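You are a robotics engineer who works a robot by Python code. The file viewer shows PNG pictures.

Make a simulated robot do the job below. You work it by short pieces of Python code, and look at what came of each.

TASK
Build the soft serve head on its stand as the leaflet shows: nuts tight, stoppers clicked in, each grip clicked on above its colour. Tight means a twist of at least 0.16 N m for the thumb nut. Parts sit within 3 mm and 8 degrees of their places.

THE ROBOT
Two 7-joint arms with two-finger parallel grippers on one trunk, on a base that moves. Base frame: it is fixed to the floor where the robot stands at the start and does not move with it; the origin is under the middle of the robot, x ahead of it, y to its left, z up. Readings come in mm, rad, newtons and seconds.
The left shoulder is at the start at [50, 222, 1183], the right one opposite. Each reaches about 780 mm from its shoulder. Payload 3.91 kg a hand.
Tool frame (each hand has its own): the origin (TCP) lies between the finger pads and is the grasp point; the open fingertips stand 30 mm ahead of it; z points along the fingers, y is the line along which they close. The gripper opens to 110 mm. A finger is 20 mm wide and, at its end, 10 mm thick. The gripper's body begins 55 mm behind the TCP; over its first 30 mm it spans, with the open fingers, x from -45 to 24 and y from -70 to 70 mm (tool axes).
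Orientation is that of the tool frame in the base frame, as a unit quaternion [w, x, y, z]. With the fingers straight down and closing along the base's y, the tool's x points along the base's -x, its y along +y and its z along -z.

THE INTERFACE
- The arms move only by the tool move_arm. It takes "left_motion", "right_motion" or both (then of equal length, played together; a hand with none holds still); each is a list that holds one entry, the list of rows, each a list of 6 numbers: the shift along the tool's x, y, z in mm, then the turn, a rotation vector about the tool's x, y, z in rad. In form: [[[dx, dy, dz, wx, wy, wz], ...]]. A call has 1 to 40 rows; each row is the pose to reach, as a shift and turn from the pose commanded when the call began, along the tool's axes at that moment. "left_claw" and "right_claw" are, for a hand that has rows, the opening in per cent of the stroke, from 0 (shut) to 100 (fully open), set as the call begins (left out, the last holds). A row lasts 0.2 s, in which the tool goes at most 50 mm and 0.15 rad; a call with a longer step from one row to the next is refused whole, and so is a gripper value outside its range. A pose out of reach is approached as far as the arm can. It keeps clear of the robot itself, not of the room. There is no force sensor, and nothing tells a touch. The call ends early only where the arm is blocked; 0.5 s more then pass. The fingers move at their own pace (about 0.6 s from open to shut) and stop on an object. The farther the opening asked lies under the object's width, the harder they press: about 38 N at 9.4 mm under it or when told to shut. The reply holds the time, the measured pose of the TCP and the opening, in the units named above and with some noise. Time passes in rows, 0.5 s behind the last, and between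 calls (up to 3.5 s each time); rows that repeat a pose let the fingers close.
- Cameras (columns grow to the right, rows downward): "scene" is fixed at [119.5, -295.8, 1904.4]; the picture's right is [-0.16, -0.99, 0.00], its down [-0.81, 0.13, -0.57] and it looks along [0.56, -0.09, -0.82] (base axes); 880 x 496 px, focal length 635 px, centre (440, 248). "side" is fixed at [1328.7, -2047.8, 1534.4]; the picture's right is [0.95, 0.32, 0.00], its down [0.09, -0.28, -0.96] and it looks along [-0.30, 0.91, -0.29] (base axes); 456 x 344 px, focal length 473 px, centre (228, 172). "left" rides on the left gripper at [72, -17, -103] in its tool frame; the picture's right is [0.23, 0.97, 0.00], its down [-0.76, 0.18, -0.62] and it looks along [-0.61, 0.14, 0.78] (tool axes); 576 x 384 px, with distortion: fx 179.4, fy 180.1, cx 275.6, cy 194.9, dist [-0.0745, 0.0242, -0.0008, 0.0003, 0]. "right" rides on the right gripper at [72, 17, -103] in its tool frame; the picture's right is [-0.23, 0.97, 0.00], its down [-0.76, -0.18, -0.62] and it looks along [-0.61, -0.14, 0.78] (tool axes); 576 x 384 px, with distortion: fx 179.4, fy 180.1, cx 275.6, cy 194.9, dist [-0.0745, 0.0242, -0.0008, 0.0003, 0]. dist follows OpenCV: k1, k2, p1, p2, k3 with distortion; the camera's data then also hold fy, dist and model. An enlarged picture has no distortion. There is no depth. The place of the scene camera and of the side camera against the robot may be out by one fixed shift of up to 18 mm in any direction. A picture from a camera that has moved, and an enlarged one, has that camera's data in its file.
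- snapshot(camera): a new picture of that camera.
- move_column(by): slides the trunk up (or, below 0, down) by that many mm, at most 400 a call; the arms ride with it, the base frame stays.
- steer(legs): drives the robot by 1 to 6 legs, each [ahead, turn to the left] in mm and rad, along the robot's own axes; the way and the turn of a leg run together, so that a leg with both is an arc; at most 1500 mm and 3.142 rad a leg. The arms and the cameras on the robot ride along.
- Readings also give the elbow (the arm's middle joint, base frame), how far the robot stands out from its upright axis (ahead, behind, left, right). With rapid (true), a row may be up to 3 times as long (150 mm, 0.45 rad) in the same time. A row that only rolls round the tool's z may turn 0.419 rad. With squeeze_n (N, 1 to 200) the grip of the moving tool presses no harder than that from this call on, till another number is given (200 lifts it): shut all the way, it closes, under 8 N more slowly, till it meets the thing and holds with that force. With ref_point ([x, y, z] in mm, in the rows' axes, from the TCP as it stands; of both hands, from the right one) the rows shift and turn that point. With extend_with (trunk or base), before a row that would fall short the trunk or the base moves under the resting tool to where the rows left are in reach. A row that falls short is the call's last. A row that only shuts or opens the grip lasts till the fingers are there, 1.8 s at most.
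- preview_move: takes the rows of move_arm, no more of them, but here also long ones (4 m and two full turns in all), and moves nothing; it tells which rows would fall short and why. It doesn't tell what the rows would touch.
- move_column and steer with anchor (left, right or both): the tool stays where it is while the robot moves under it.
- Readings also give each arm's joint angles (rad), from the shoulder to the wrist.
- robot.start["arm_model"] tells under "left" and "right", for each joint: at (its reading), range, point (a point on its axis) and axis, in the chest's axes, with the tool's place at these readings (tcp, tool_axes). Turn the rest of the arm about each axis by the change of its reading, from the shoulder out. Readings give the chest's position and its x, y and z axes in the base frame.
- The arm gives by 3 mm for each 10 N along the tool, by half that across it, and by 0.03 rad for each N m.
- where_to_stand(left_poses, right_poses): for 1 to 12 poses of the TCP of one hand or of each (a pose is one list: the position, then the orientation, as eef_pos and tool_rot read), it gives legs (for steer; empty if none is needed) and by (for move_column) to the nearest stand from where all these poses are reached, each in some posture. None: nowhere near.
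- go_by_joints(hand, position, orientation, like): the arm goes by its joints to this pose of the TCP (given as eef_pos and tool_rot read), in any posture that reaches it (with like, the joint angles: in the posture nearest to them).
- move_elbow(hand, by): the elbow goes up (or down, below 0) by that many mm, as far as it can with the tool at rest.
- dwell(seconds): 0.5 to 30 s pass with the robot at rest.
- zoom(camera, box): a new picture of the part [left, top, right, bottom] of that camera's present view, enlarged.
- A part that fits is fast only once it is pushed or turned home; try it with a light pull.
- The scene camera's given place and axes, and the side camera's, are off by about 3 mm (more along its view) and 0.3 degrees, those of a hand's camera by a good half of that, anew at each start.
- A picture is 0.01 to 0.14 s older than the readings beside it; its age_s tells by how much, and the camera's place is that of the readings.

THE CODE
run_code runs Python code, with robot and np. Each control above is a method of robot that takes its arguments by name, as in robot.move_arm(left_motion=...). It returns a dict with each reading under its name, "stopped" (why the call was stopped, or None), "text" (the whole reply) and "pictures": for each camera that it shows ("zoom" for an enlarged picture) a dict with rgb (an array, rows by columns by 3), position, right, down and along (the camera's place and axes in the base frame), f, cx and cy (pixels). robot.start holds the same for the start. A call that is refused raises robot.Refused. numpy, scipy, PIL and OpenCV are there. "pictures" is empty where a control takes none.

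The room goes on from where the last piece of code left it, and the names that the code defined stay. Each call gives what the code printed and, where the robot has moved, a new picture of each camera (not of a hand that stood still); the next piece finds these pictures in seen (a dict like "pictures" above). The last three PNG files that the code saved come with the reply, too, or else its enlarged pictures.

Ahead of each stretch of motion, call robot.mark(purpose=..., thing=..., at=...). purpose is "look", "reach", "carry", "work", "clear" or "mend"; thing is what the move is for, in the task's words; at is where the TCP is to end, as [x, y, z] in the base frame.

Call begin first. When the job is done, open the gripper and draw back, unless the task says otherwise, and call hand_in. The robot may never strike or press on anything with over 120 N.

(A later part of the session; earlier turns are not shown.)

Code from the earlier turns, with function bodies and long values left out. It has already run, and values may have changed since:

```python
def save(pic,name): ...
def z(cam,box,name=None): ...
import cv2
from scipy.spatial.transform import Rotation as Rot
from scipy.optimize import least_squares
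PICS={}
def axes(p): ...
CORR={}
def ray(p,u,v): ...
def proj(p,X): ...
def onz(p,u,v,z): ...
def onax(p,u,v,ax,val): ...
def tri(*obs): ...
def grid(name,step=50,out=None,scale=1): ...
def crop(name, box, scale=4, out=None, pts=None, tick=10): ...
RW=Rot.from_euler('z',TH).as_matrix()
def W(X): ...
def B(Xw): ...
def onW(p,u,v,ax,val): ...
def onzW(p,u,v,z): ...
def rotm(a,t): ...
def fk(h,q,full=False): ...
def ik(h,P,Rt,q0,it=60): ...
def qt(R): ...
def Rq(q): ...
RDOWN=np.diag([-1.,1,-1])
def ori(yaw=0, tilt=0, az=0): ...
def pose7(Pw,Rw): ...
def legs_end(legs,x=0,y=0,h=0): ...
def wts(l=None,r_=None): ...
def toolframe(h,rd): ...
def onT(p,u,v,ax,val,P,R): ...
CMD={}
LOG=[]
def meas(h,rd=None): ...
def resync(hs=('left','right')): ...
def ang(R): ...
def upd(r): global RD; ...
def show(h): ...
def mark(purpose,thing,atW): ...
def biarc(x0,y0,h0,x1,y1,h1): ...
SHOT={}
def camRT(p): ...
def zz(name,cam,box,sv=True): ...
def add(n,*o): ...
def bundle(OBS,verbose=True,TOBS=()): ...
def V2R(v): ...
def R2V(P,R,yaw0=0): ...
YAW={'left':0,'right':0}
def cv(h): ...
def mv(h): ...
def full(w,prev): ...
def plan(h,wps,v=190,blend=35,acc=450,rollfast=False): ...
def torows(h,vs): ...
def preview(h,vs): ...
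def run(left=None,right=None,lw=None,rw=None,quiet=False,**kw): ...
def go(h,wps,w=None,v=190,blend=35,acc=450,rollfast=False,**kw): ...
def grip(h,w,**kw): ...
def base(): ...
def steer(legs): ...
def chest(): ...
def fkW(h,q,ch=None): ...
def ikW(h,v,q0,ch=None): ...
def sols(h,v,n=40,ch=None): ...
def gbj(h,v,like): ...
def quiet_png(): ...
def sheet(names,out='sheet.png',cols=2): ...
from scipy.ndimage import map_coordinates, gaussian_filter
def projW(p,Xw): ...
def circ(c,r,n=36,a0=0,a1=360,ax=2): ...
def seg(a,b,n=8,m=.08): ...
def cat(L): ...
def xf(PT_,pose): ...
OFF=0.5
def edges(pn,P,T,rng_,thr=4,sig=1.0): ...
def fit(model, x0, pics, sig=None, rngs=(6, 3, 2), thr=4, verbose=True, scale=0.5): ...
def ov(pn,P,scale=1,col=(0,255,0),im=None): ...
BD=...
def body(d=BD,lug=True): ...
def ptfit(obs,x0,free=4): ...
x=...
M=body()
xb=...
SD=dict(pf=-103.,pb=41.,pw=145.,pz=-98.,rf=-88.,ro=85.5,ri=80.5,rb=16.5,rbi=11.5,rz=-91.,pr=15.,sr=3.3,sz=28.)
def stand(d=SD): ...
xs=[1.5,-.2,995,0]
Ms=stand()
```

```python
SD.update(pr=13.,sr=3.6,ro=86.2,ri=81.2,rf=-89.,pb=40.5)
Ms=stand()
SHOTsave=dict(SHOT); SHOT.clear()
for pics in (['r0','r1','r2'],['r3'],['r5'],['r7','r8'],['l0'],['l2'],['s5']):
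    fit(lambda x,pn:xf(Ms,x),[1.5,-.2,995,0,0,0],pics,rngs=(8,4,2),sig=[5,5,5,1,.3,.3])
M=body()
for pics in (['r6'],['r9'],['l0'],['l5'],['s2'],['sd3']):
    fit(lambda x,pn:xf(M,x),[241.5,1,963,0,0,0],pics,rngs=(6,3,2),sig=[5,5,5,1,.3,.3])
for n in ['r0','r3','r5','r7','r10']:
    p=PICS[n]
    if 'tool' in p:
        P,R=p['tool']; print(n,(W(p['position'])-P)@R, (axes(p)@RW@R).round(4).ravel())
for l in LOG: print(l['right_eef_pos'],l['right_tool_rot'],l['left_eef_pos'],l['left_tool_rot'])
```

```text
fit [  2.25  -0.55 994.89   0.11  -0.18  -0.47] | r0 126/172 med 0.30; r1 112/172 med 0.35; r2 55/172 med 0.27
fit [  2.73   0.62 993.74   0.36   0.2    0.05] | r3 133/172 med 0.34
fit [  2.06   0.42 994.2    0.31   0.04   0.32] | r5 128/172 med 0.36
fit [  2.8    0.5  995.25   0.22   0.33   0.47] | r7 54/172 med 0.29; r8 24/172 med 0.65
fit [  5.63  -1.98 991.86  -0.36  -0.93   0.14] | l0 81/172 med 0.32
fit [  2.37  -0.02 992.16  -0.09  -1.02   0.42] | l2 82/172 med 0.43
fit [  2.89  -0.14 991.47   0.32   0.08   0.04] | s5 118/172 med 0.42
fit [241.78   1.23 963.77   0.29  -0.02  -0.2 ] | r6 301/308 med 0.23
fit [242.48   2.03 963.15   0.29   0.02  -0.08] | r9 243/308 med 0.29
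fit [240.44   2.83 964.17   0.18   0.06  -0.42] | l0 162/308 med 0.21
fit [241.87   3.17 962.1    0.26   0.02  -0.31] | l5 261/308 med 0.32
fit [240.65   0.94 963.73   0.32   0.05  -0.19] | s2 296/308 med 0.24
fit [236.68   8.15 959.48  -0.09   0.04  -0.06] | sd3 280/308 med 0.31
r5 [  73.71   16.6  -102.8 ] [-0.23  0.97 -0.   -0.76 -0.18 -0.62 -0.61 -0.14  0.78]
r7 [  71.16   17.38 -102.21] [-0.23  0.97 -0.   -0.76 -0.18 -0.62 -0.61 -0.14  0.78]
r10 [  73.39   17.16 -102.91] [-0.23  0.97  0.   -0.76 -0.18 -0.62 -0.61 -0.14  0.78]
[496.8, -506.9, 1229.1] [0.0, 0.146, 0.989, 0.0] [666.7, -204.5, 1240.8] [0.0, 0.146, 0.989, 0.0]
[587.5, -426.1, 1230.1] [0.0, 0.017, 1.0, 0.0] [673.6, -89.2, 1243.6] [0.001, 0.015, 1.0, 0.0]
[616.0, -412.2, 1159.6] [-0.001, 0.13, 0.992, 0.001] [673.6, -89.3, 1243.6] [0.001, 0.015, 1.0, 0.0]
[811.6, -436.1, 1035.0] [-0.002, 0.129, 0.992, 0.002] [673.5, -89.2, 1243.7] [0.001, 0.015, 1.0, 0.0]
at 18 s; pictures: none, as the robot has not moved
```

```python
for n,p in PICS.items():
    if p['cam'] in('left','right'): print(n,p['position'],np.array(p['along'])*1000,np.array(p['right'])*1000,p.get('age_s'))
for l in [robot.start]+LOG:
    for h in('right','left'):
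        P,R=toolframe(h,l); print(h,P+R@[72,17 if h=='right' else -17,-103],end='   ')
    print()
print(seen['right']['position'] if 'right' in seen else None)
```

```text
s0_right [ 289.4 -275.7 1332.6] [ 606.7 -141.5 -782.2] [227.9 973.7   0.7] 0.028
s0_left [ 363.9   32.  1345.6] [ 607.4  141.1 -781.8] [-227.   973.9   -0.7] 0.047
r0 [ 289.4 -275.7 1332.6] [ 606.7 -141.5 -782.2] [227.9 973.7   0.7] 0.028
l0 [ 363.9   32.  1345.6] [ 607.4  141.1 -781.8] [-227.   973.9   -0.7] 0.047
r1 [ 289.4 -275.7 1332.6] [ 606.7 -141.5 -782.2] [227.9 973.7   0.7] 0.028
r2 [ 289.4 -275.7 1332.6] [ 606.7 -141.5 -782.2] [227.9 973.7   0.7] 0.028
l1 [ 363.9   32.  1345.6] [ 607.4  141.1 -781.8] [-227.   973.9   -0.7] 0.047
rb [ 289.4 -275.7 1332.6] [ 606.7 -141.5 -782.2] [227.9 973.7   0.7] 0.028
rb2 [ 289.4 -275.7 1332.6] [ 606.7 -141.5 -782.2] [227.9 973.7   0.7] 0.028
lb2 [ 363.9   32.  1345.6] [ 607.4  141.1 -781.8] [-227.   973.9   -0.7] 0.047
rb3 [ 289.4 -275.7 1332.6] [ 606.7 -141.5 -782.2] [227.9 973.7   0.7] 0.028
lb3 [ 363.9   32.  1345.6] [ 607.4  141.1 -781.8] [-227.   973.9   -0.7] 0.047
rf1 [ 289.4 -275.7 1332.6] [ 606.7 -141.5 -782.2] [227.9 973.7   0.7] 0.028
rf2 [ 289.4 -275.7 1332.6] [ 606.7 -141.5 -782.2] [227.9 973.7   0.7] 0.028
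lf1 [ 363.9   32.  1345.6] [ 607.4  141.1 -781.8] [-227.   973.9   -0.7] 0.047
lf2 [ 363.9   32.  1345.6] [ 607.4  141.1 -781.8] [-227.   973.9   -0.7] 0.047
r3 [ 432.2 -469.6 1332.8] [ 540.7 -311.8 -781.4] [499.2 866.5  -0.3] 0.049
l2 [ 593.2 -199.2 1344.6] [ 621.7  -41.5 -782.1] [ 64.6 997.9  -1.6] 0.035
l3 [ 593.2 -199.2 1344.6] [ 621.7  -41.5 -782.1] [ 64.6 997.9  -1.6] 0.035
l4 [ 593.2 -199.2 1344.6] [ 621.7  -41.5 -782.1] [ 64.6 997.9  -1.6] 0.035
r4 [ 432.2 -469.6 1332.8] [ 540.7 -311.8 -781.4] [499.2 866.5  -0.3] 0.049
r5 [ 514.4 -407.  1332.9] [ 602.5 -160.2 -781.9] [258.  966.2   0.8] 0.045
r6 [ 514.4 -407.  1332.9] [ 602.5 -160.2 -781.9] [258.  966.2   0.8] 0.045
l5 [ 599.5 -102.4 1344.4] [ 611.9  122.4 -781.4] [-196.7  980.5   -0.5] 0.031
r7 [ 551.9 -377.3 1262. ] [ 549.1 -289.2 -784.2] [468.9 883.2   2.7] 0.033
r8 [ 551.9 -377.3 1262. ] [ 549.1 -289.2 -784.2] [468.9 883.2   2.7] 0.033
r9 [ 551.9 -377.3 1262. ] [ 549.1 -289.2 -784.2] [468.9 883.2   2.7] 0.033
r10 [ 745.4 -401.2 1138.3] [ 548.1 -290.3 -784.3] [468.2 883.6   0. ] 0.049
r11 [ 745.4 -401.2 1138.3] [ 548.1 -290.3 -784.3] [468.2 883.6   0. ] 0.049
l6 [ 599.3 -102.5 1344.4] [ 612.2  122.6 -781.1] [-196.8  980.4   -0.3] 0.035
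right [ 290.53 -275.06 1333.  ]   left [ 365.09   32.   1344.51]   
right [ 432.78 -469.82 1332.1 ]   left [ 592.86 -199.97 1343.8 ]   
right [ 516.12 -406.66 1333.1 ]   left [ 600.92 -104.03 1346.46]   
right [ 550.99 -377.45 1262.79]   left [ 600.92 -104.13 1346.46]   
right [ 746.7  -401.71 1138.38]   left [ 600.82 -104.03 1346.56]   
[ 745.4 -401.2 1138.3]
at 18 s; pictures: none, as the robot has not moved
```

```python
pp={'s2':[241,1,963.7,.3,0,0],'s4':[241,1,963.7,.3,0,0],'r6':[241.8,1.2,963.8,.3,0,0],'r9':[242.5,2,963.2,.3,0,0],'l5':[241.9,3.2,962.1,.26,0,-.3],'s6':[222.36,94.28,961.05,-5.53,-.28,3.42],'r10':[223.37,94.06,961.58,-5.57,-.47,3.02],'r11':[223.37,94.06,961.58,-5.57,-.47,3.02]}
keys=list(BD); pn_=list(pp)
def mdl(x,pn):
    d=dict(zip(keys,x[:len(keys)])); i=pn_.index(pn); return xf(body(d),x[len(keys)+6*i:len(keys)+6*i+6])
x0=np.r_[[BD[k] for k in keys],np.concatenate([pp[k] for k in pn_])]
x=fit(mdl,x0,pn_,sig=np.r_[[1]*len(keys),np.tile([2,2,2,.5,.3,.3],len(pn_))],rngs=(3,2,1.5),verbose=False)
print({k:round(v,2) for k,v in zip(keys,x)}); print(x[len(keys):].reshape(-1,6))
BD.update(dict(zip(keys,x)))
```

```text
{'bx': np.float64(-19.92), 'br': np.float64(15.91), 'er': np.float64(4.78), 'sx': np.float64(16.11), 'sy': np.float64(27.5), 'sr': np.float64(4.56), 'xb': np.float64(30.06), 'xf': np.float64(-80.0), 'hw': np.float64(84.98), 'ew': np.float64(15.99), 'el': np.float64(140.94), 'tx': np.float64(-62.94), 'ty': np.float64(-104.53), 'tz': np.float64(5.91), 'tr': np.float64(4.59), 'lf': np.float64(-76.03), 'lb': np.float64(-50.11), 'lz': np.float64(34.88), 'gw': np.float64(8.69)}
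[[240.52   0.94 963.97   0.3    0.04   0.02]
 [240.8    0.99 963.61   0.31   0.05   0.04]
 [241.73   1.23 963.94   0.27  -0.06   0.02]
 [242.55   2.04 963.27   0.26   0.04   0.1 ]
 [241.79   3.26 962.33   0.28   0.11  -0.12]
 [222.06  94.21 961.52  -5.57  -0.31   3.65]
 [223.31  94.09 961.7   -5.58  -0.51   3.27]
 [223.31  94.06 961.79  -5.59  -0.53   3.25]]
at 18 s; pictures: none, as the robot has not moved
```

```python
BD.update(bx=-20.,br=16.,er=4.76,sx=16.05,sy=27.5,sr=4.53,xb=30.,hw=85.,ew=16.,el=141.,tx=-63.,ty=-104.5,tz=6.,tr=4.6,lf=-76.,lb=-50.05,lz=35.,gw=8.7)
M=body(BD)
def Rpose(x): return Rot.from_euler('xyz',[x[4],x[5],x[3]],degrees=True).as_matrix() if len(x)>4 else Rot.from_euler('z',x[3],degrees=True).as_matrix()
def onobj(x,p): return np.array(x[:3])+Rpose(x)@np.array(p,float)
xb=np.array([223.31,94.08,961.75,-5.58,-.52,3.26])
vpre=R2V(onobj(xb,[-20,0,50]),Rpose(xb)@RDOWN); vg=R2V(onobj(xb,[-20,0,8]),Rpose(xb)@RDOWN); print(vpre,vg)
mark('reach','head body',vg[:3])
tr=plan('right',[np.r_[vpre[:2]+[3,-15],1035,vpre[3:]],vpre],blend=20)
preview('right',tr+[vg])
run(right=tr)
zz('r12','right',[100,0,480,250],sv=False); zz('r13','right',[170,80,400,235],sv=False)
x1=fit(lambda x,pn:xf(M,x),xb,['r12','r13'],rngs=(8,4,2))
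sheet([ov(n,xf(M,x1)[0]) for n in['r12','r13']])
```

```text
[ 206.31   96.2  1012.8    -5.57   -3.3    -0.2 ] [203.9   96.05 970.87  -5.57  -3.3   -0.2 ]
preview right every row is in reach
right W [ 207.51   98.18 1012.6 ] err [ 1.2   1.98 -0.2 ] rot err(deg) [ 0.06 -0.09  0.01] w 99.8 q [ 1.74  0.32 -1.93  0.77 -1.2   1.52 -2.41] elb [ -23.  -59. 1222.] chest z 1181.5 t 19.2
fit [224.    95.1  961.8   -5.58  -0.26   3.45] | r12 281/308 med 0.15; r13 202/308 med 0.16
at 19 s; pictures: scene, right, side, sheet.png
```

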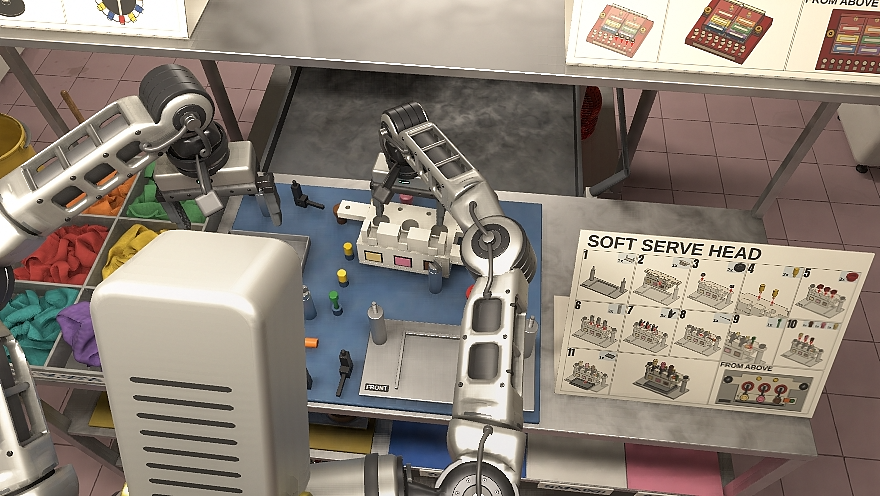

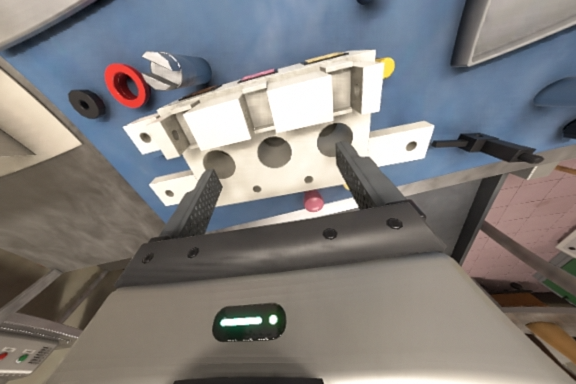

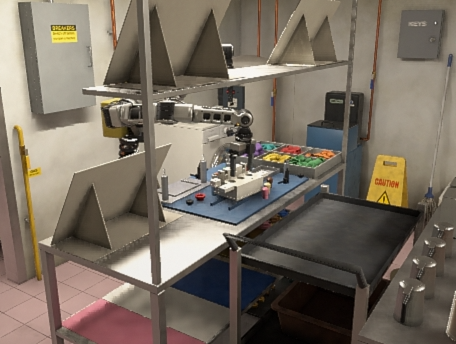

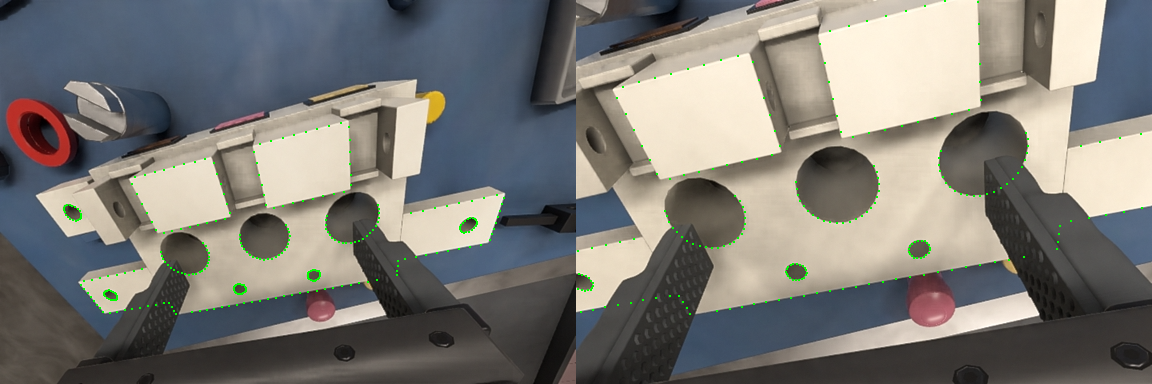

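```python
def mountN(h):
    s=1 if h=='right' else -1
    al=np.array([-.607,-.1415*s,.782]);al/=np.linalg.norm(al);ri=np.array([-.1415*s,.607,0]);ri/=np.linalg.norm(ri)
    return np.array([ri,np.cross(al,ri),al]),np.array([72,17.*s,-103])
def tcam(pn):
    # tool pose in W from the picture's reported camera pose and the nominal mount
    p=PICS[pn] if isinstance(pn,str) else pn; A,c=mountN(p['cam']); R=RW.T@axes(p).T@A
    return W(p['position'])-R@c,R
def T2W(pn,PT_):
    P,R=tcam(pn); return PT_[0]@R.T+P,PT_[1]@R.T
def fingers(w,hx=10,tip=30,th=10):
    L=[]
    for s in(1,-1):
        y=s*w/2
        L+=[seg([-hx,y,tip-2],[-hx,y,-15],14),seg([-hx,y,tip],[hx,y,tip],10,.15),seg([hx,y+s*1,tip],[hx,y+s*5,tip],4),seg([hx,y+s*th,tip-6],[hx,y+s*th,8],8)]
    return cat(L)
zz('r14','right',[170,140,266,225],sv=False); zz('r15','right',[310,115,406,200],sv=False)
print(tcam('r14')[0],meas('right')[0])
F=fingers(99.8)
sheet([ov(n,T2W(n,F)[0],scale=1.5) for n in['r14','r15']])
```

```text
[ 207.69   98.14 1013.56] [ 207.51   98.18 1012.6 ]
at 19 s; pictures: sheet.png
```

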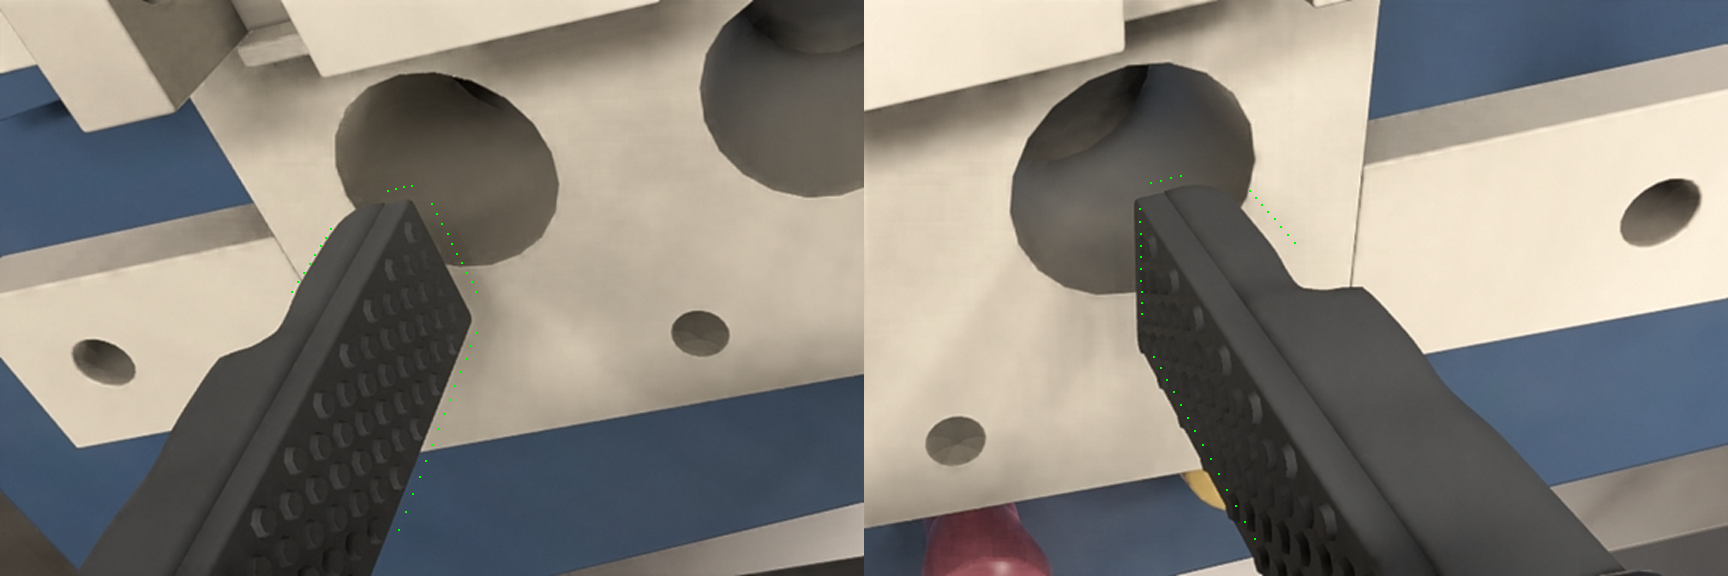

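```python
def rayT(pn,u,v):
    c,d=ray(pn,u,v); P,R=tcam(pn); return (W(c)-P)@R,(d@RW)@R
def projT(pn,X): P,R=tcam(pn); return projW(pn,np.array(X,float)@R.T+P)
FO={'right':[('r14',99.8,-1,1,409/1.5,199/1.5),('r14',99.8,-1,-1,472/1.5,319/1.5),('r15',99.8,1,1,271/1.5,201/1.5),('r15',99.8,1,-1,275/1.5,349/1.5),
 ('rf2',109.6,1,1,125,88),('rf2',109.6,1,-1,124,163),('rf1',109.6,-1,1,403,62),('rf1',109.6,-1,-1,439,125)]}
def fitfing(h,dl=None):
    def f(x):
        r=[x[:3]/1.5,[(x[4]-.4)/.3 if dl is None else (x[4]-dl)*100]]
        for pn,w,sy,sx,u,v in FO[h]: r.append(projT(pn,np.array([sx*x[3],sy*(w/2+x[4]),30])+x[:3])-[u,v])
        return np.concatenate(r)
    s=least_squares(f,[0,0,0,10,0.]); print(h,s.x,s.fun[4:]); return s.x
fitfing('right',0);fitfing('right',.5);fitfing('right',1);fitfing('right'); print(CORR['right'])
```

```text
right [-0.09 -1.19 -2.81  9.51  0.  ] [-0.09  0.77 -0.89  0.66  0.02  0.17 -0.49 -2.95 -0.51 -0.81  0.37  1.36  1.24 -0.84  0.79  2.  ]
right [-0.77 -1.36 -1.59  9.6   0.5 ] [-0.24  0.81 -1.03  0.69  0.18  0.14 -0.34 -2.98 -0.6  -0.79  0.28  1.38  1.3  -0.85  0.85  1.99]
right [-1.44 -1.53 -0.37  9.68  1.  ] [-0.39  0.84 -1.17  0.72  0.34  0.11 -0.19 -3.01 -0.68 -0.77  0.2   1.4   1.36 -0.86  0.91  1.98]
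right [-0.68 -1.34 -1.74  9.58  0.44] [-0.22  0.8  -1.01  0.69  0.16  0.14 -0.36 -2.98 -0.59 -0.79  0.29  1.38  1.3  -0.85  0.84  1.99]
(array([ 0.15, -0.06,  1.1 ]), array([0., 0., 0.]))
at 19 s; pictures: none, as the robot has not moved
```

```python
TOFF={'right':np.array([-.7,-1.35,-1.7]),'left':np.zeros(3)}
def treal(pn):
    p=PICS[pn] if isinstance(pn,str) else pn
    P,R=tcam(p); return P+R@TOFF[p['cam']],R
def servo(pn,Pt,Rt=None):
    # commanded v that brings the real tool (as seen in picture pn, taken at the present pose) to Pt,Rt
    h=PICS[pn]['cam']; P,R=treal(pn); Pc,Rc=CMD[h]
    return R2V(Pc+np.array(Pt)-P,Rc if Rt is None else Rt@R.T@Rc,YAW[h])
vg=servo('r13',onobj(x1,[-20,0,8]),Rpose(x1)@RDOWN); v1=servo('r13',onobj(x1,[-20,0,38]),Rpose(x1)@RDOWN); print(cv('right'),v1,vg)
go('right',[v1,vg],v=60,blend=8)
zz('r16','right',[100,0,480,250],sv=False)
grip('right',0)
zz('r17','right',[60,0,520,290],sv=False)
x2=fit(lambda x,pn:xf(M,x),x1,['r16'],rngs=(8,4,2)); x3=fit(lambda x,pn:xf(M,x),x2,['r17'],rngs=(8,4,2))
def intool(pn,x):
    P,R=treal(pn); return (np.array(x[:3])-P)@R, np.degrees(ang(R.T@Rpose(x)@RDOWN))
print(intool('r16',x2),intool('r17',x3))
sheet([ov('r16',xf(M,x2)[0]),ov('r17',xf(M,x3)[0])])
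```

```text
[ 206.31   96.2  1012.8    -5.57   -3.3    -0.2 ] [204.38  96.46 998.51  -5.65  -3.52  -0.04] [202.57  96.5  968.57  -5.65  -3.52  -0.04]
right W [201.17  97.12 968.4 ] err [-1.4   0.62 -0.17] rot err(deg) [-0.21 -0.33  0.21] w 99.8 q [ 1.69  0.33 -1.99  0.83 -1.19  1.42 -2.39] elb [ -22.  -62. 1206.] chest z 1181.3 t 20.6
right W [204.1   97.38 967.9 ] err [ 1.54  0.88 -0.67] rot err(deg) [-0.13  0.03  0.21] w 77.7 q [ 1.69  0.33 -1.99  0.81 -1.19  1.43 -2.4 ] elb [ -26.  -60. 1208.] chest z 1181.3 t 21.6
fit [223.76  94.38 961.3   -5.52  -0.47   3.51] | r16 226/308 med 0.16
fit [222.84  92.32 961.5   -5.72  -0.5    3.47] | r17 228/308 med 0.18
(array([-21.58,   1.28,   6.96]), array([-0.14,  0.3 ,  0.12])) (array([-20.79,  -0.11,   7.72]), array([-0.13, -0.09,  0.08]))
at 22 s; pictures: scene, right, side, sheet.png
```

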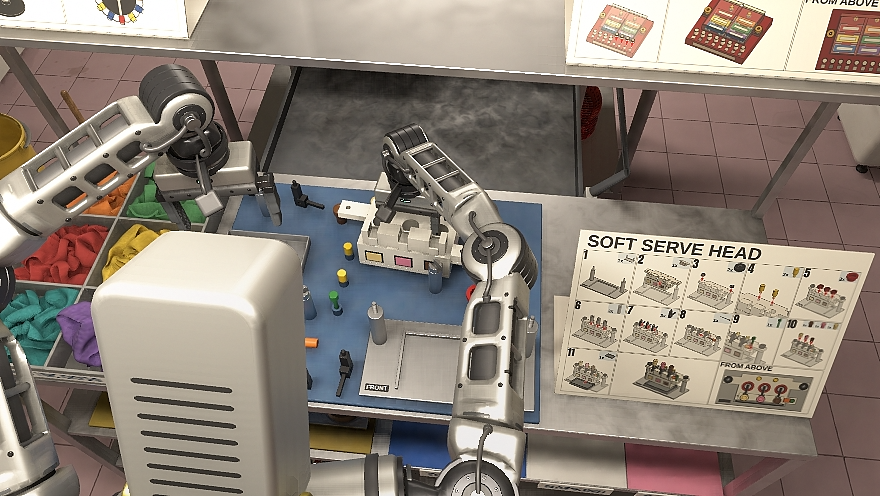

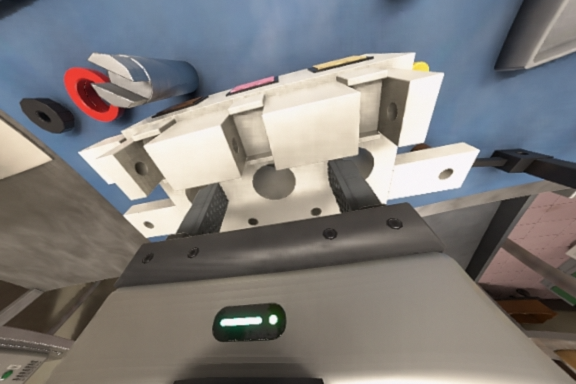

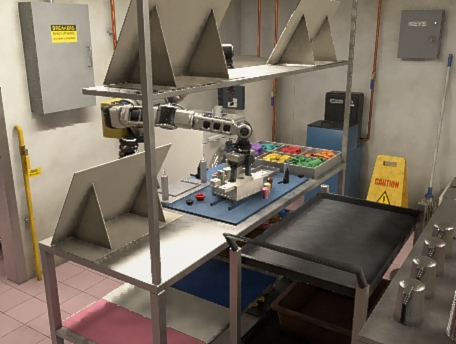

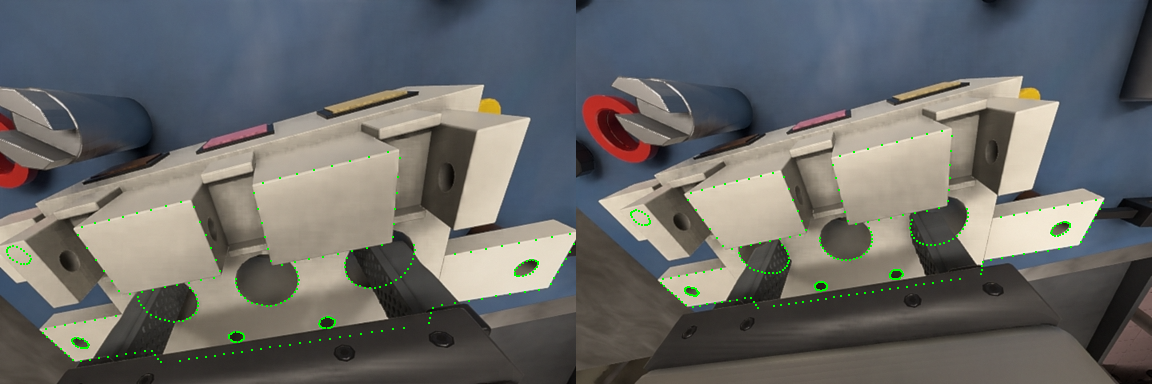

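```python
TOFF['right']=np.array([-1.4,-1.45,-.5])
mark('carry','head body',[-18,0.3,1017])
c=cv('right')
tr=plan('right',[c+[1,0,35,0,0,0],[200,90,1068,-4,0,0],[100,0,1068,.3,0,0],[-18,.3,1068],[-18,.3,1060]],v=[70,110,130,130,60],blend=[15,25,30,6,0],acc=300)
preview('right',tr)
run(right=tr)
zz('r18','right',[40,0,540,290],sv=False); zz('s7','scene',[345,250,555,415],sv=False); zz('sd5','side',[150,140,240,212],sv=False); zz('l7','left',[60,0,260,140],sv=False)
sheet(['r18','s7','sd5','l7'])
```

```text
preview right every row is in reach
right W [ -18.23   -1.34 1060.  ] err [-0.23 -1.64  0.  ] rot err(deg) [0.11 0.02 0.17] w 77.7 q [ 2.17  1.08 -2.01  2.15 -1.29  1.5  -1.92] elb [-131. -262. 1262.] chest z 1182.8 t 25.5
at 26 s; pictures: scene, right, side, sheet.png
```

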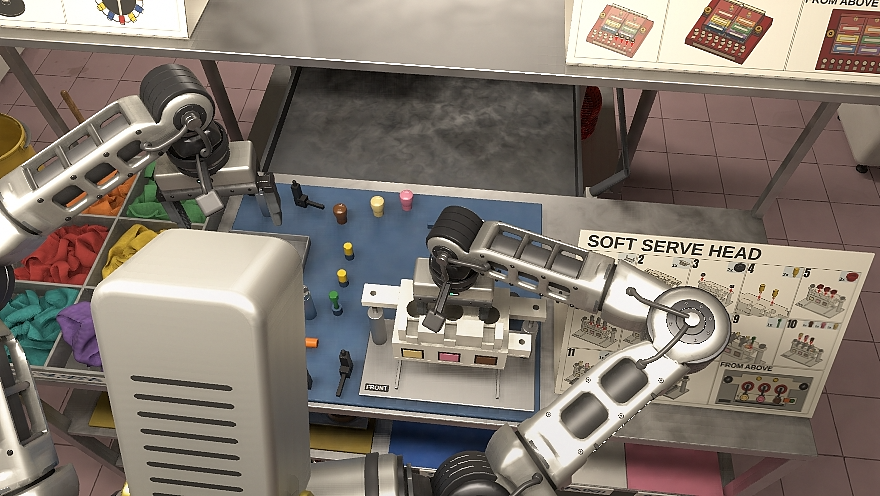

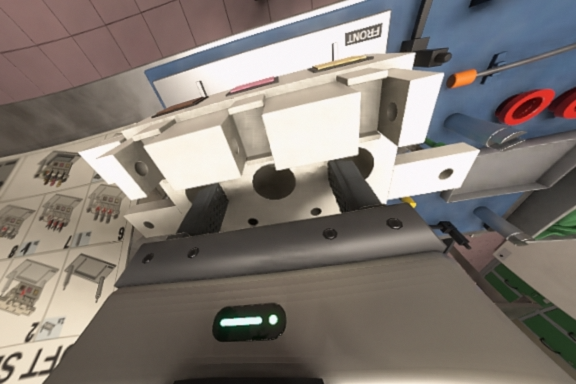

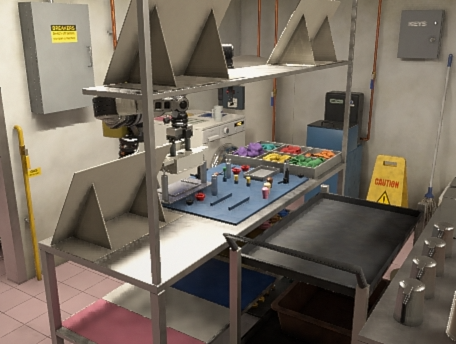

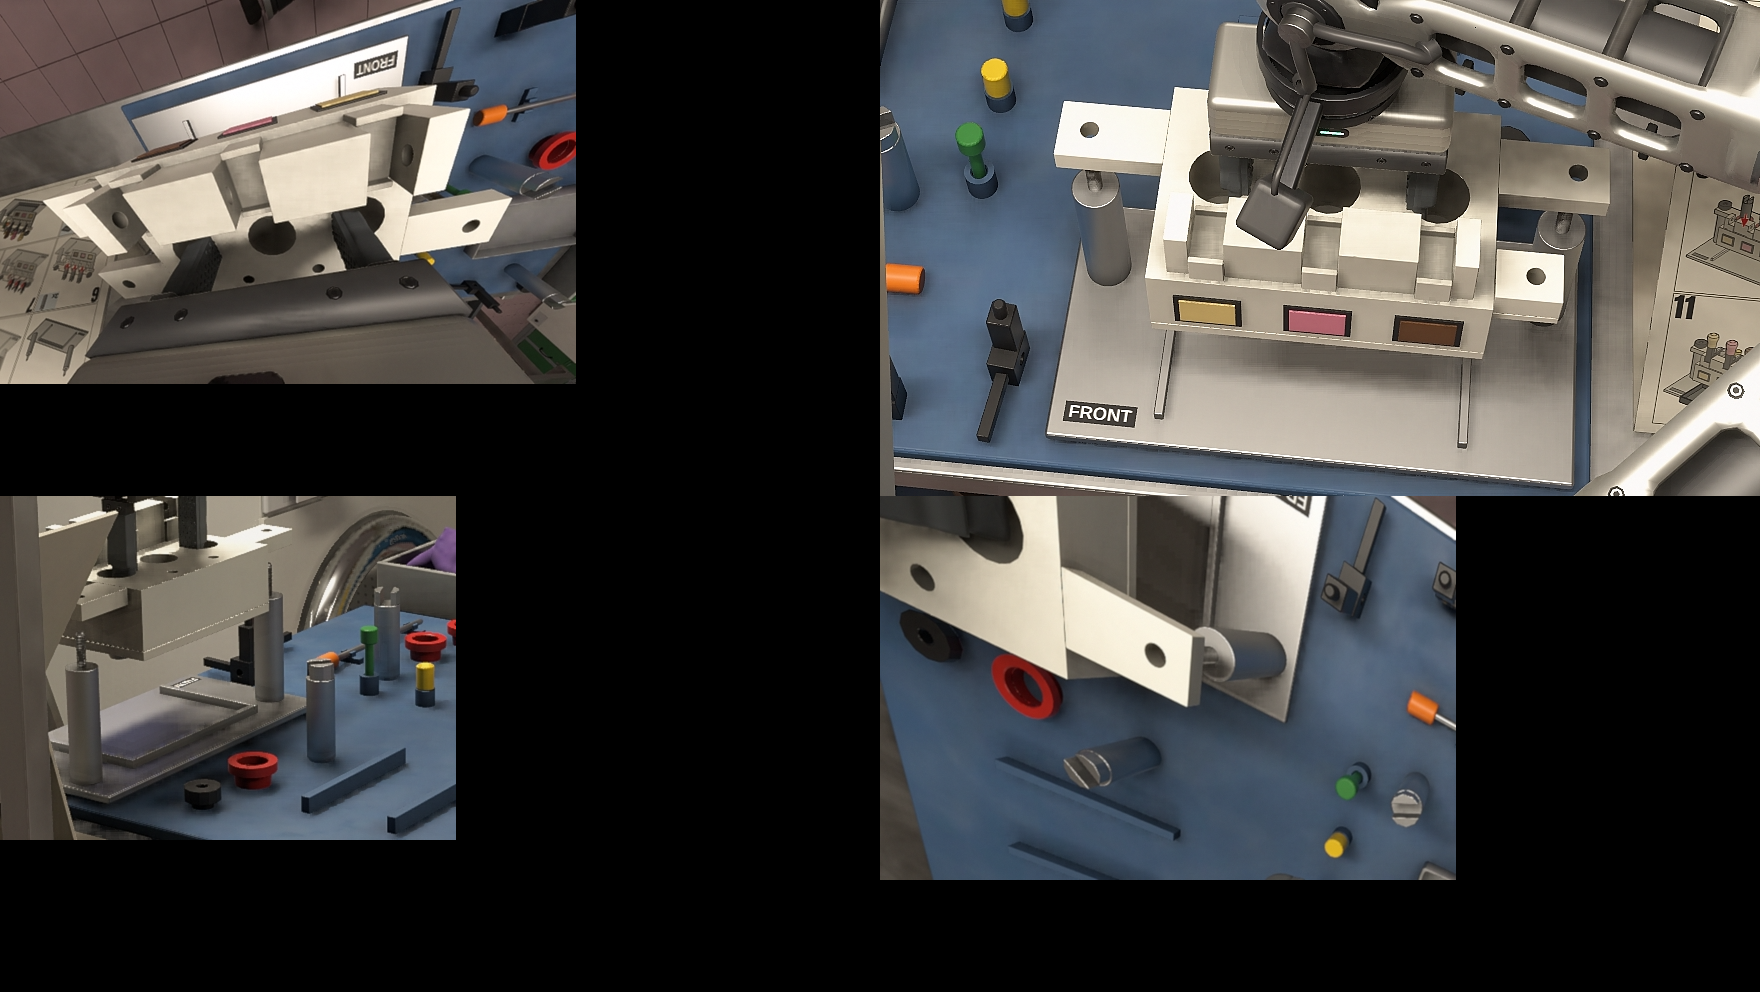

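```python
def camW(pn): return W(camRT(PICS[pn])[1])
def sil(c,r,z0,z1,cam,n=8,r1=None):
    d=np.array(cam[:2])-np.array(c[:2]);D=np.linalg.norm(d);d/=D;nn=np.array([-d[1],d[0]]);L=[]
    r1=r if r1 is None else r1
    for s in(1,-1):
        o=d*(r/D)+s*nn*np.sqrt(max(1-(r/D)**2,0)); L.append(seg([*(np.array(c[:2])+o*r),z0],[*(np.array(c[:2])+o*r1),z1],n))
    return cat(L)
SD.update(st=4.,pz=-98.)
def stand(d,pn):
    cam=camW(pn)-[2.3,.3,994.5]
    L=[]
    for s in(1,-1):
        L+=[circ([0,s*125,0],d['pr'],24),sil([0,s*125],d['pr'],-85,-5,cam,12),sil([0,s*125],d['st'],6,25,cam,6),circ([0,s*125,d['sz']],d['sr'],10)]
    z=d['pz']
    L+=[seg([d['pb'],-100,z],[d['pb'],100,z],16)]
    if PICS[pn]['cam'] in('left','right'): L+=[seg([d['pf'],-140,z],[d['pf'],140,z],20)]
    for s in(1,-1):
        L+=[seg([d['pf'],s*d['pw'],z],[-25,s*d['pw'],z],10)]
    return cat(L)
SD['pf']=-104.
keys=['pf','pb','pw','pz','pr','sr','sz','st']; pn_=['r0','r1','r3','r5','r7','r8','l0','l2','s5','sd1']; grp=[0,0,1,2,3,3,4,5,6,7]
def mdl(x,pn):
    d=dict(SD);d.update(zip(keys,x[:len(keys)])); i=grp[pn_.index(pn)]; return xf(stand(d,pn),x[len(keys)+6*i:len(keys)+6*i+6])
x0=np.r_[[SD[k] for k in keys],np.tile([2.3,.3,994.5,.25,0,0],8)]
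x=fit(mdl,x0,pn_,sig=np.r_[[2]*len(keys),np.tile([1.5,1.5,1.5,.2,.15,.15],8)],rngs=(6,3,2),verbose=False)
print({k:round(float(v),2) for k,v in zip(keys,x)}); print(x[len(keys):].reshape(-1,6))
sheet([ov(n,mdl(x,n)[0]) for n in['s5','r5','r8','sd1']])
```

```text
{'pf': -104.05, 'pb': 39.26, 'pw': 143.75, 'pz': -95.69, 'pr': 12.9, 'sr': 3.63, 'sz': 28.27, 'st': 3.23}
[[  1.36  -0.56 995.58   0.23  -0.01  -0.24]
 [  2.05  -0.3  995.25   0.31   0.07  -0.12]
 [  1.63   0.03 995.49   0.29   0.04  -0.15]
 [  2.56   0.66 995.09   0.29   0.1    0.02]
 [  0.12   2.28 996.67   0.29  -0.05  -0.19]
 [  1.86  -0.21 991.72   0.22   0.32  -0.29]
 [  0.57  -0.62 995.74   0.38   0.24  -0.02]
 [  0.98   0.81 993.53   0.03  -0.08   0.39]]
at 26 s; pictures: sheet.png
```

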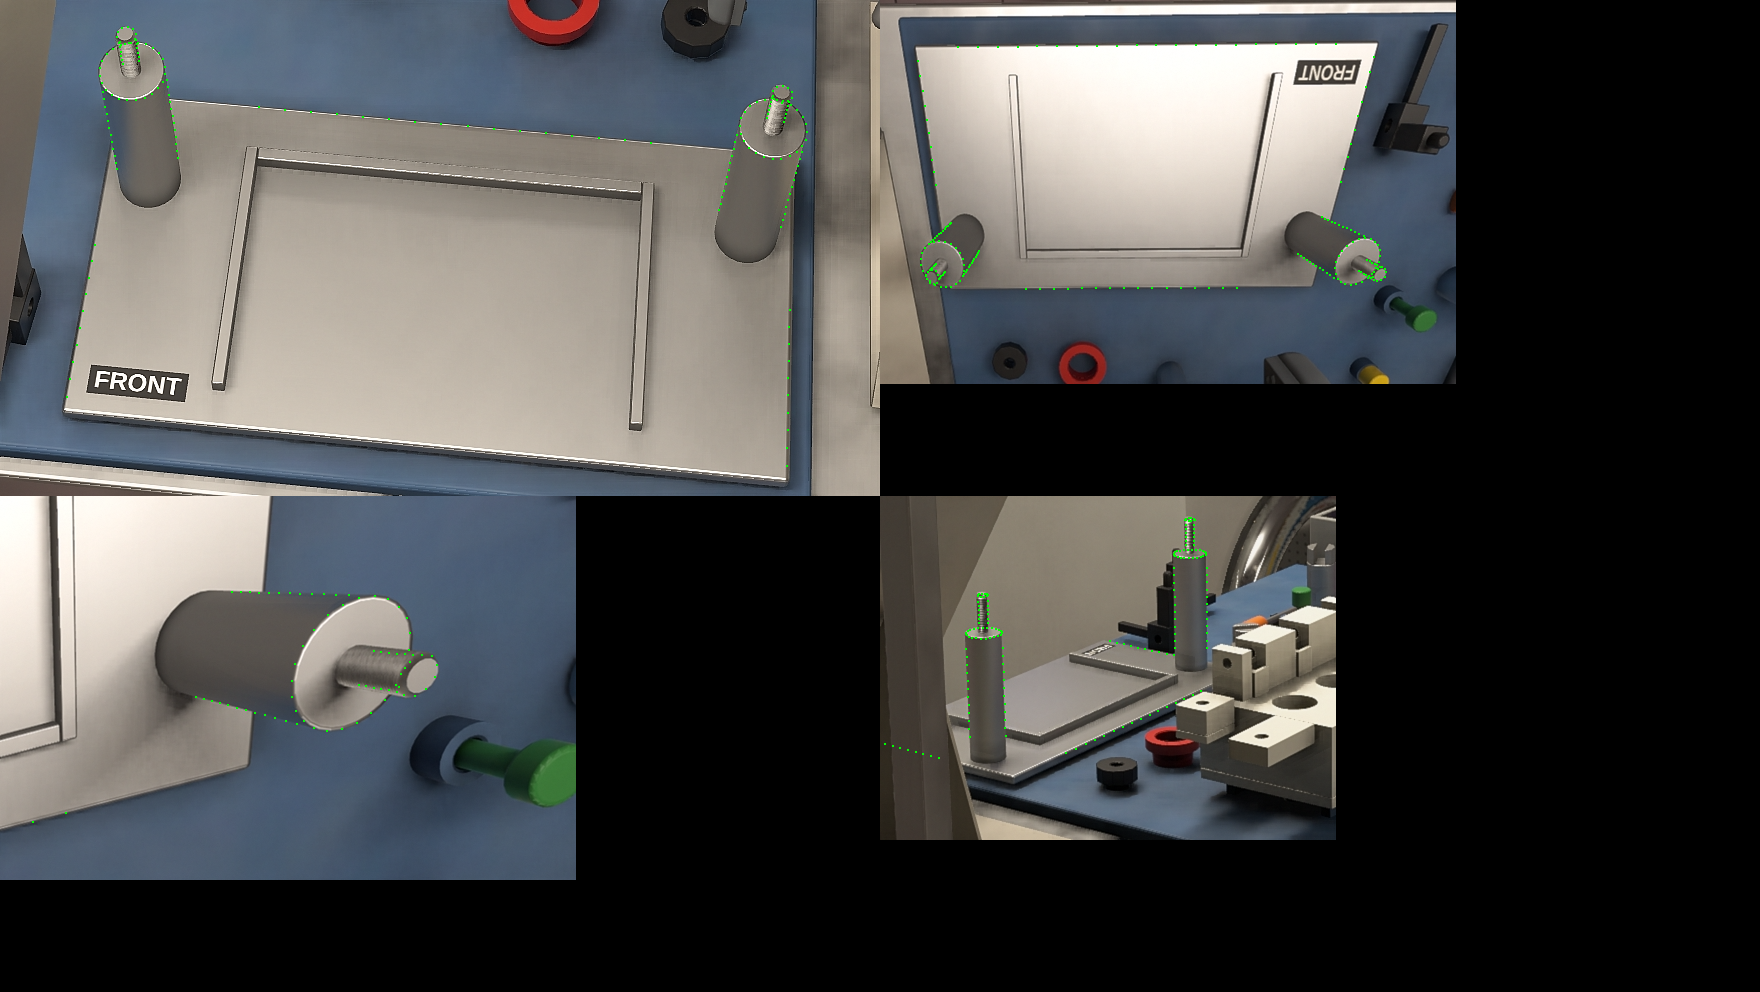

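```python
SD.update(zip(keys,x[:len(keys)])); SD['st']=4.
def stand(d,pn):
    cam=camW(pn)-[2.3,.3,994.5]; L=[]
    for s in(1,-1): L+=[circ([0,s*125,0],d['pr'],24),sil([0,s*125],d['pr'],-85,-5,cam,12),circ([0,s*125,d['sz']],d['sr'],10)]
    z=d['pz']; L+=[seg([d['pb'],-100,z],[d['pb'],100,z],16)]
    if PICS[pn]['cam'] in('left','right'): L+=[seg([d['pf'],-140,z],[d['pf'],140,z],20)]
    for s in(1,-1): L+=[seg([d['pf'],s*d['pw'],z],[-25,s*d['pw'],z],10)]
    return cat(L)
_ax={}
def axes(p):
    if '_R' not in p:
        R=np.array([p['right'],p['down'],p['along']],float); U,S_,Vt=np.linalg.svd(R); p['_R']=U@Vt
    return p['_R']
def gfit(items,poses,psig,rngs=(5,3,2),ssig=(.5,.0015),cams=True):
    # items: (pic, posename, (P,T)); poses: dict name->6 vector
    pn=list(poses); shots=sorted({PICS[i[0]]['shot'] for i in items if 'shot' in PICS[i[0]]}); ns=len(shots)
    cs=['scene','side','left','right']
    x=np.r_[np.concatenate([np.r_[CORR[c][0],CORR[c][1]] for c in cs]),np.concatenate([np.r_[SHOT[s][0],SHOT[s][1]] if s in SHOT else np.zeros(6) for s in shots]),np.concatenate([poses[k] for k in pn])]
    x0=x.copy(); x0[:24+6*ns]=0
    sig=np.r_[[12]*3,[.004]*3,[12]*3,[.004]*3,[1.3]*3,[.003]*3,[1.3]*3,[.003]*3,np.tile([ssig[0]]*3+[ssig[1]]*3,ns),np.concatenate([psig[k] for k in pn])]
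    if not cams: x0[:24]=x[:24]; sig[:24]*=1e-3
    def setx(x):
        for i,c in enumerate(cs): CORR[c]=(x[6*i:6*i+3],x[6*i+3:6*i+6])
        for i,s in enumerate(shots): SHOT[s]=(x[24+6*i:27+6*i],x[27+6*i:30+6*i])
        return {k:x[24+6*ns+6*i:30+6*ns+6*i] for i,k in enumerate(pn)}
    def dep(it):
        p=PICS[it[0]]; idx=list(range(6*cs.index(p['cam']),6*cs.index(p['cam'])+6))
        if 'shot' in p: k=shots.index(p['shot']); idx+=list(range(24+6*k,30+6*k))
        k=pn.index(it[1]); return idx+list(range(24+6*ns+6*k,30+6*ns+6*k))
    for rg in rngs:
        ps=setx(x); E=[edges(a,*xf(m,ps[b]),rg) for a,b,m in items]
        def res(i,x):
            ps=setx(x); a,b,m=items[i]; e,n,ok=E[i]; return ((projW(a,xf(m,ps[b])[0])-e)*n).sum(1)[ok]
        Js=[];Rs=[]
        for i,it in enumerate(items):
            r0=res(i,x); J=np.zeros((len(r0),len(x)))
            for j in dep(it):
                y=x.copy(); h=1e-5 if (j<24+6*ns and j%6>=3) else 1e-3; y[j]+=h; J[:,j]=(res(i,y)-r0)/h
            Js.append(J);Rs.append(r0)
        J=np.concatenate(Js);r0=np.concatenate(Rs);dx=np.zeros(len(x))
        Pm=np.diag(1/sig**2); pr=x-x0
        # the two fixed cameras share one shift
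        D=np.zeros((3,len(x)));D[:,0:3]=np.eye(3)/4.5;D[:,6:9]=-np.eye(3)/4.5
        for it in range(25):
            r=r0+J@dx; w=1/(1+(r/max(.5,rg/5))**2)/1.0**2
            H=J.T@(J*w[:,None])+Pm+D.T@D; g=J.T@(w*r0)+Pm@pr+D.T@(D@x)
            dx=-np.linalg.solve(H,g)
        x=x+dx
    ps=setx(x); C=np.linalg.inv(H)
    for c in cs: print(c,CORR[c][0],np.degrees(CORR[c][1]))
    for s in shots: print(s[0],SHOT[s][0],np.degrees(SHOT[s][1]))
    for i,k in enumerate(pn): print(k,ps[k],'+-',np.sqrt(np.diag(C))[24+6*ns+6*i:30+6*ns+6*i])
    print([(it[0],round(float(np.median(abs(res(i,x)))),2)) for i,it in enumerate(items)])
    return {k:v.copy() for k,v in ps.items()}
x4=fit(lambda x,pn:xf(M,x),[2,-1,1052,.3,0,0],['r18'],rngs=(10,5,2)); print(intool('r18',x4))
lv=[20,20,20,2,.01,.01]; fr=[20,20,20,2,2,2]
ITEMS=[(n,'stand',stand(SD,n)) for n in['r0','r1','r2','r3','r5','r7','r8','l0','l2','s5','s0','sd1']]
ITEMS+=[(n,'b1',M) for n in['s2','s4','r6','r9','l5','l0','sd3','sd2']]+[(n,'b2',M) for n in['s6','r10','r11','r12','l6','sd4']]
PS=gfit(ITEMS,{'stand':[1.8,0,995.3,.28,0,0],'b1':[241.5,1.3,963.6,.28,0,0],'b2':[223.3,94.3,961.6,-5.58,-.4,3.4]},{'stand':lv,'b1':lv,'b2':fr},rngs=(6,4,3,2,2))
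```

```text
fit [   3.89   -0.64 1054.28    0.32    0.25   -0.01] | r18 229/308 med 0.17
(array([-20.08,   0.04,   6.55]), array([-0.12, -0.03,  0.09]))
scene [ 4.44  8.93 -5.01] [0.17 0.14 0.26]
side [ 6.6   7.55 -5.55] [ 0.04 -0.01 -0.05]
left [-1.29  0.99 -1.53] [-0.08 -0.14 -0.15]
right [-0.35 -1.28  1.33] [-0.06  0.14  0.1 ]
left [-0.07  0.02 -0.18] [-0.   -0.06  0.02]
left [0.12 0.41 0.44] [-0.   -0.06 -0.02]
left [ 0.16 -0.42 -0.02] [-0.    0.04 -0.02]
left [-0.09 -0.22  0.04] [-0.01  0.04 -0.02]
right [0.39 0.21 0.23] [ 0.02 -0.09  0.02]
right [0.09 0.16 0.07] [-0.01 -0.   -0.  ]
right [ 0.27  0.01 -0.02] [ 0.01 -0.03 -0.01]
right [-0.74 -0.02  0.37] [0.06 0.07 0.02]
right [ 0.38  0.12 -0.38] [-0.11 -0.02 -0.06]
right [-0.52 -0.29 -0.52] [0.02 0.1  0.05]
stand [  0.84  -0.08 994.42   0.23   0.    -0.  ] +- [0.83 0.82 0.95 0.06 0.01 0.01]
b1 [240.78   0.95 962.68   0.23  -0.    -0.  ] +- [0.84 0.86 0.95 0.06 0.01 0.01]
b2 [222.36  94.22 960.32  -5.64  -0.38   3.45] +- [0.85 0.86 0.95 0.06 0.03 0.05]
[('r0', 0.21), ('r1', 0.26), ('r2', 0.22), ('r3', 0.2), ('r5', 0.28), ('r7', 0.27), ('r8', 0.34), ('l0', 0.42), ('l2', 0.35), ('s5', 0.29), ('s0', 0.45), ('sd1', 0.27), ('s2', 0.18), ('s4', 0.22), ('r6', 0.15), ('r9', 0.14), ('l5', 0.24), ('l0', 0.2), ('sd3', 0.24), ('sd2', 0.23), ('s6', 0.15), ('r10', 0.13), ('r11', 0.17), ('r12', 0.15), ('l6', 0.27), ('sd4', 0.22)]
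at 26 s; pictures: none, as the robot has not moved
```

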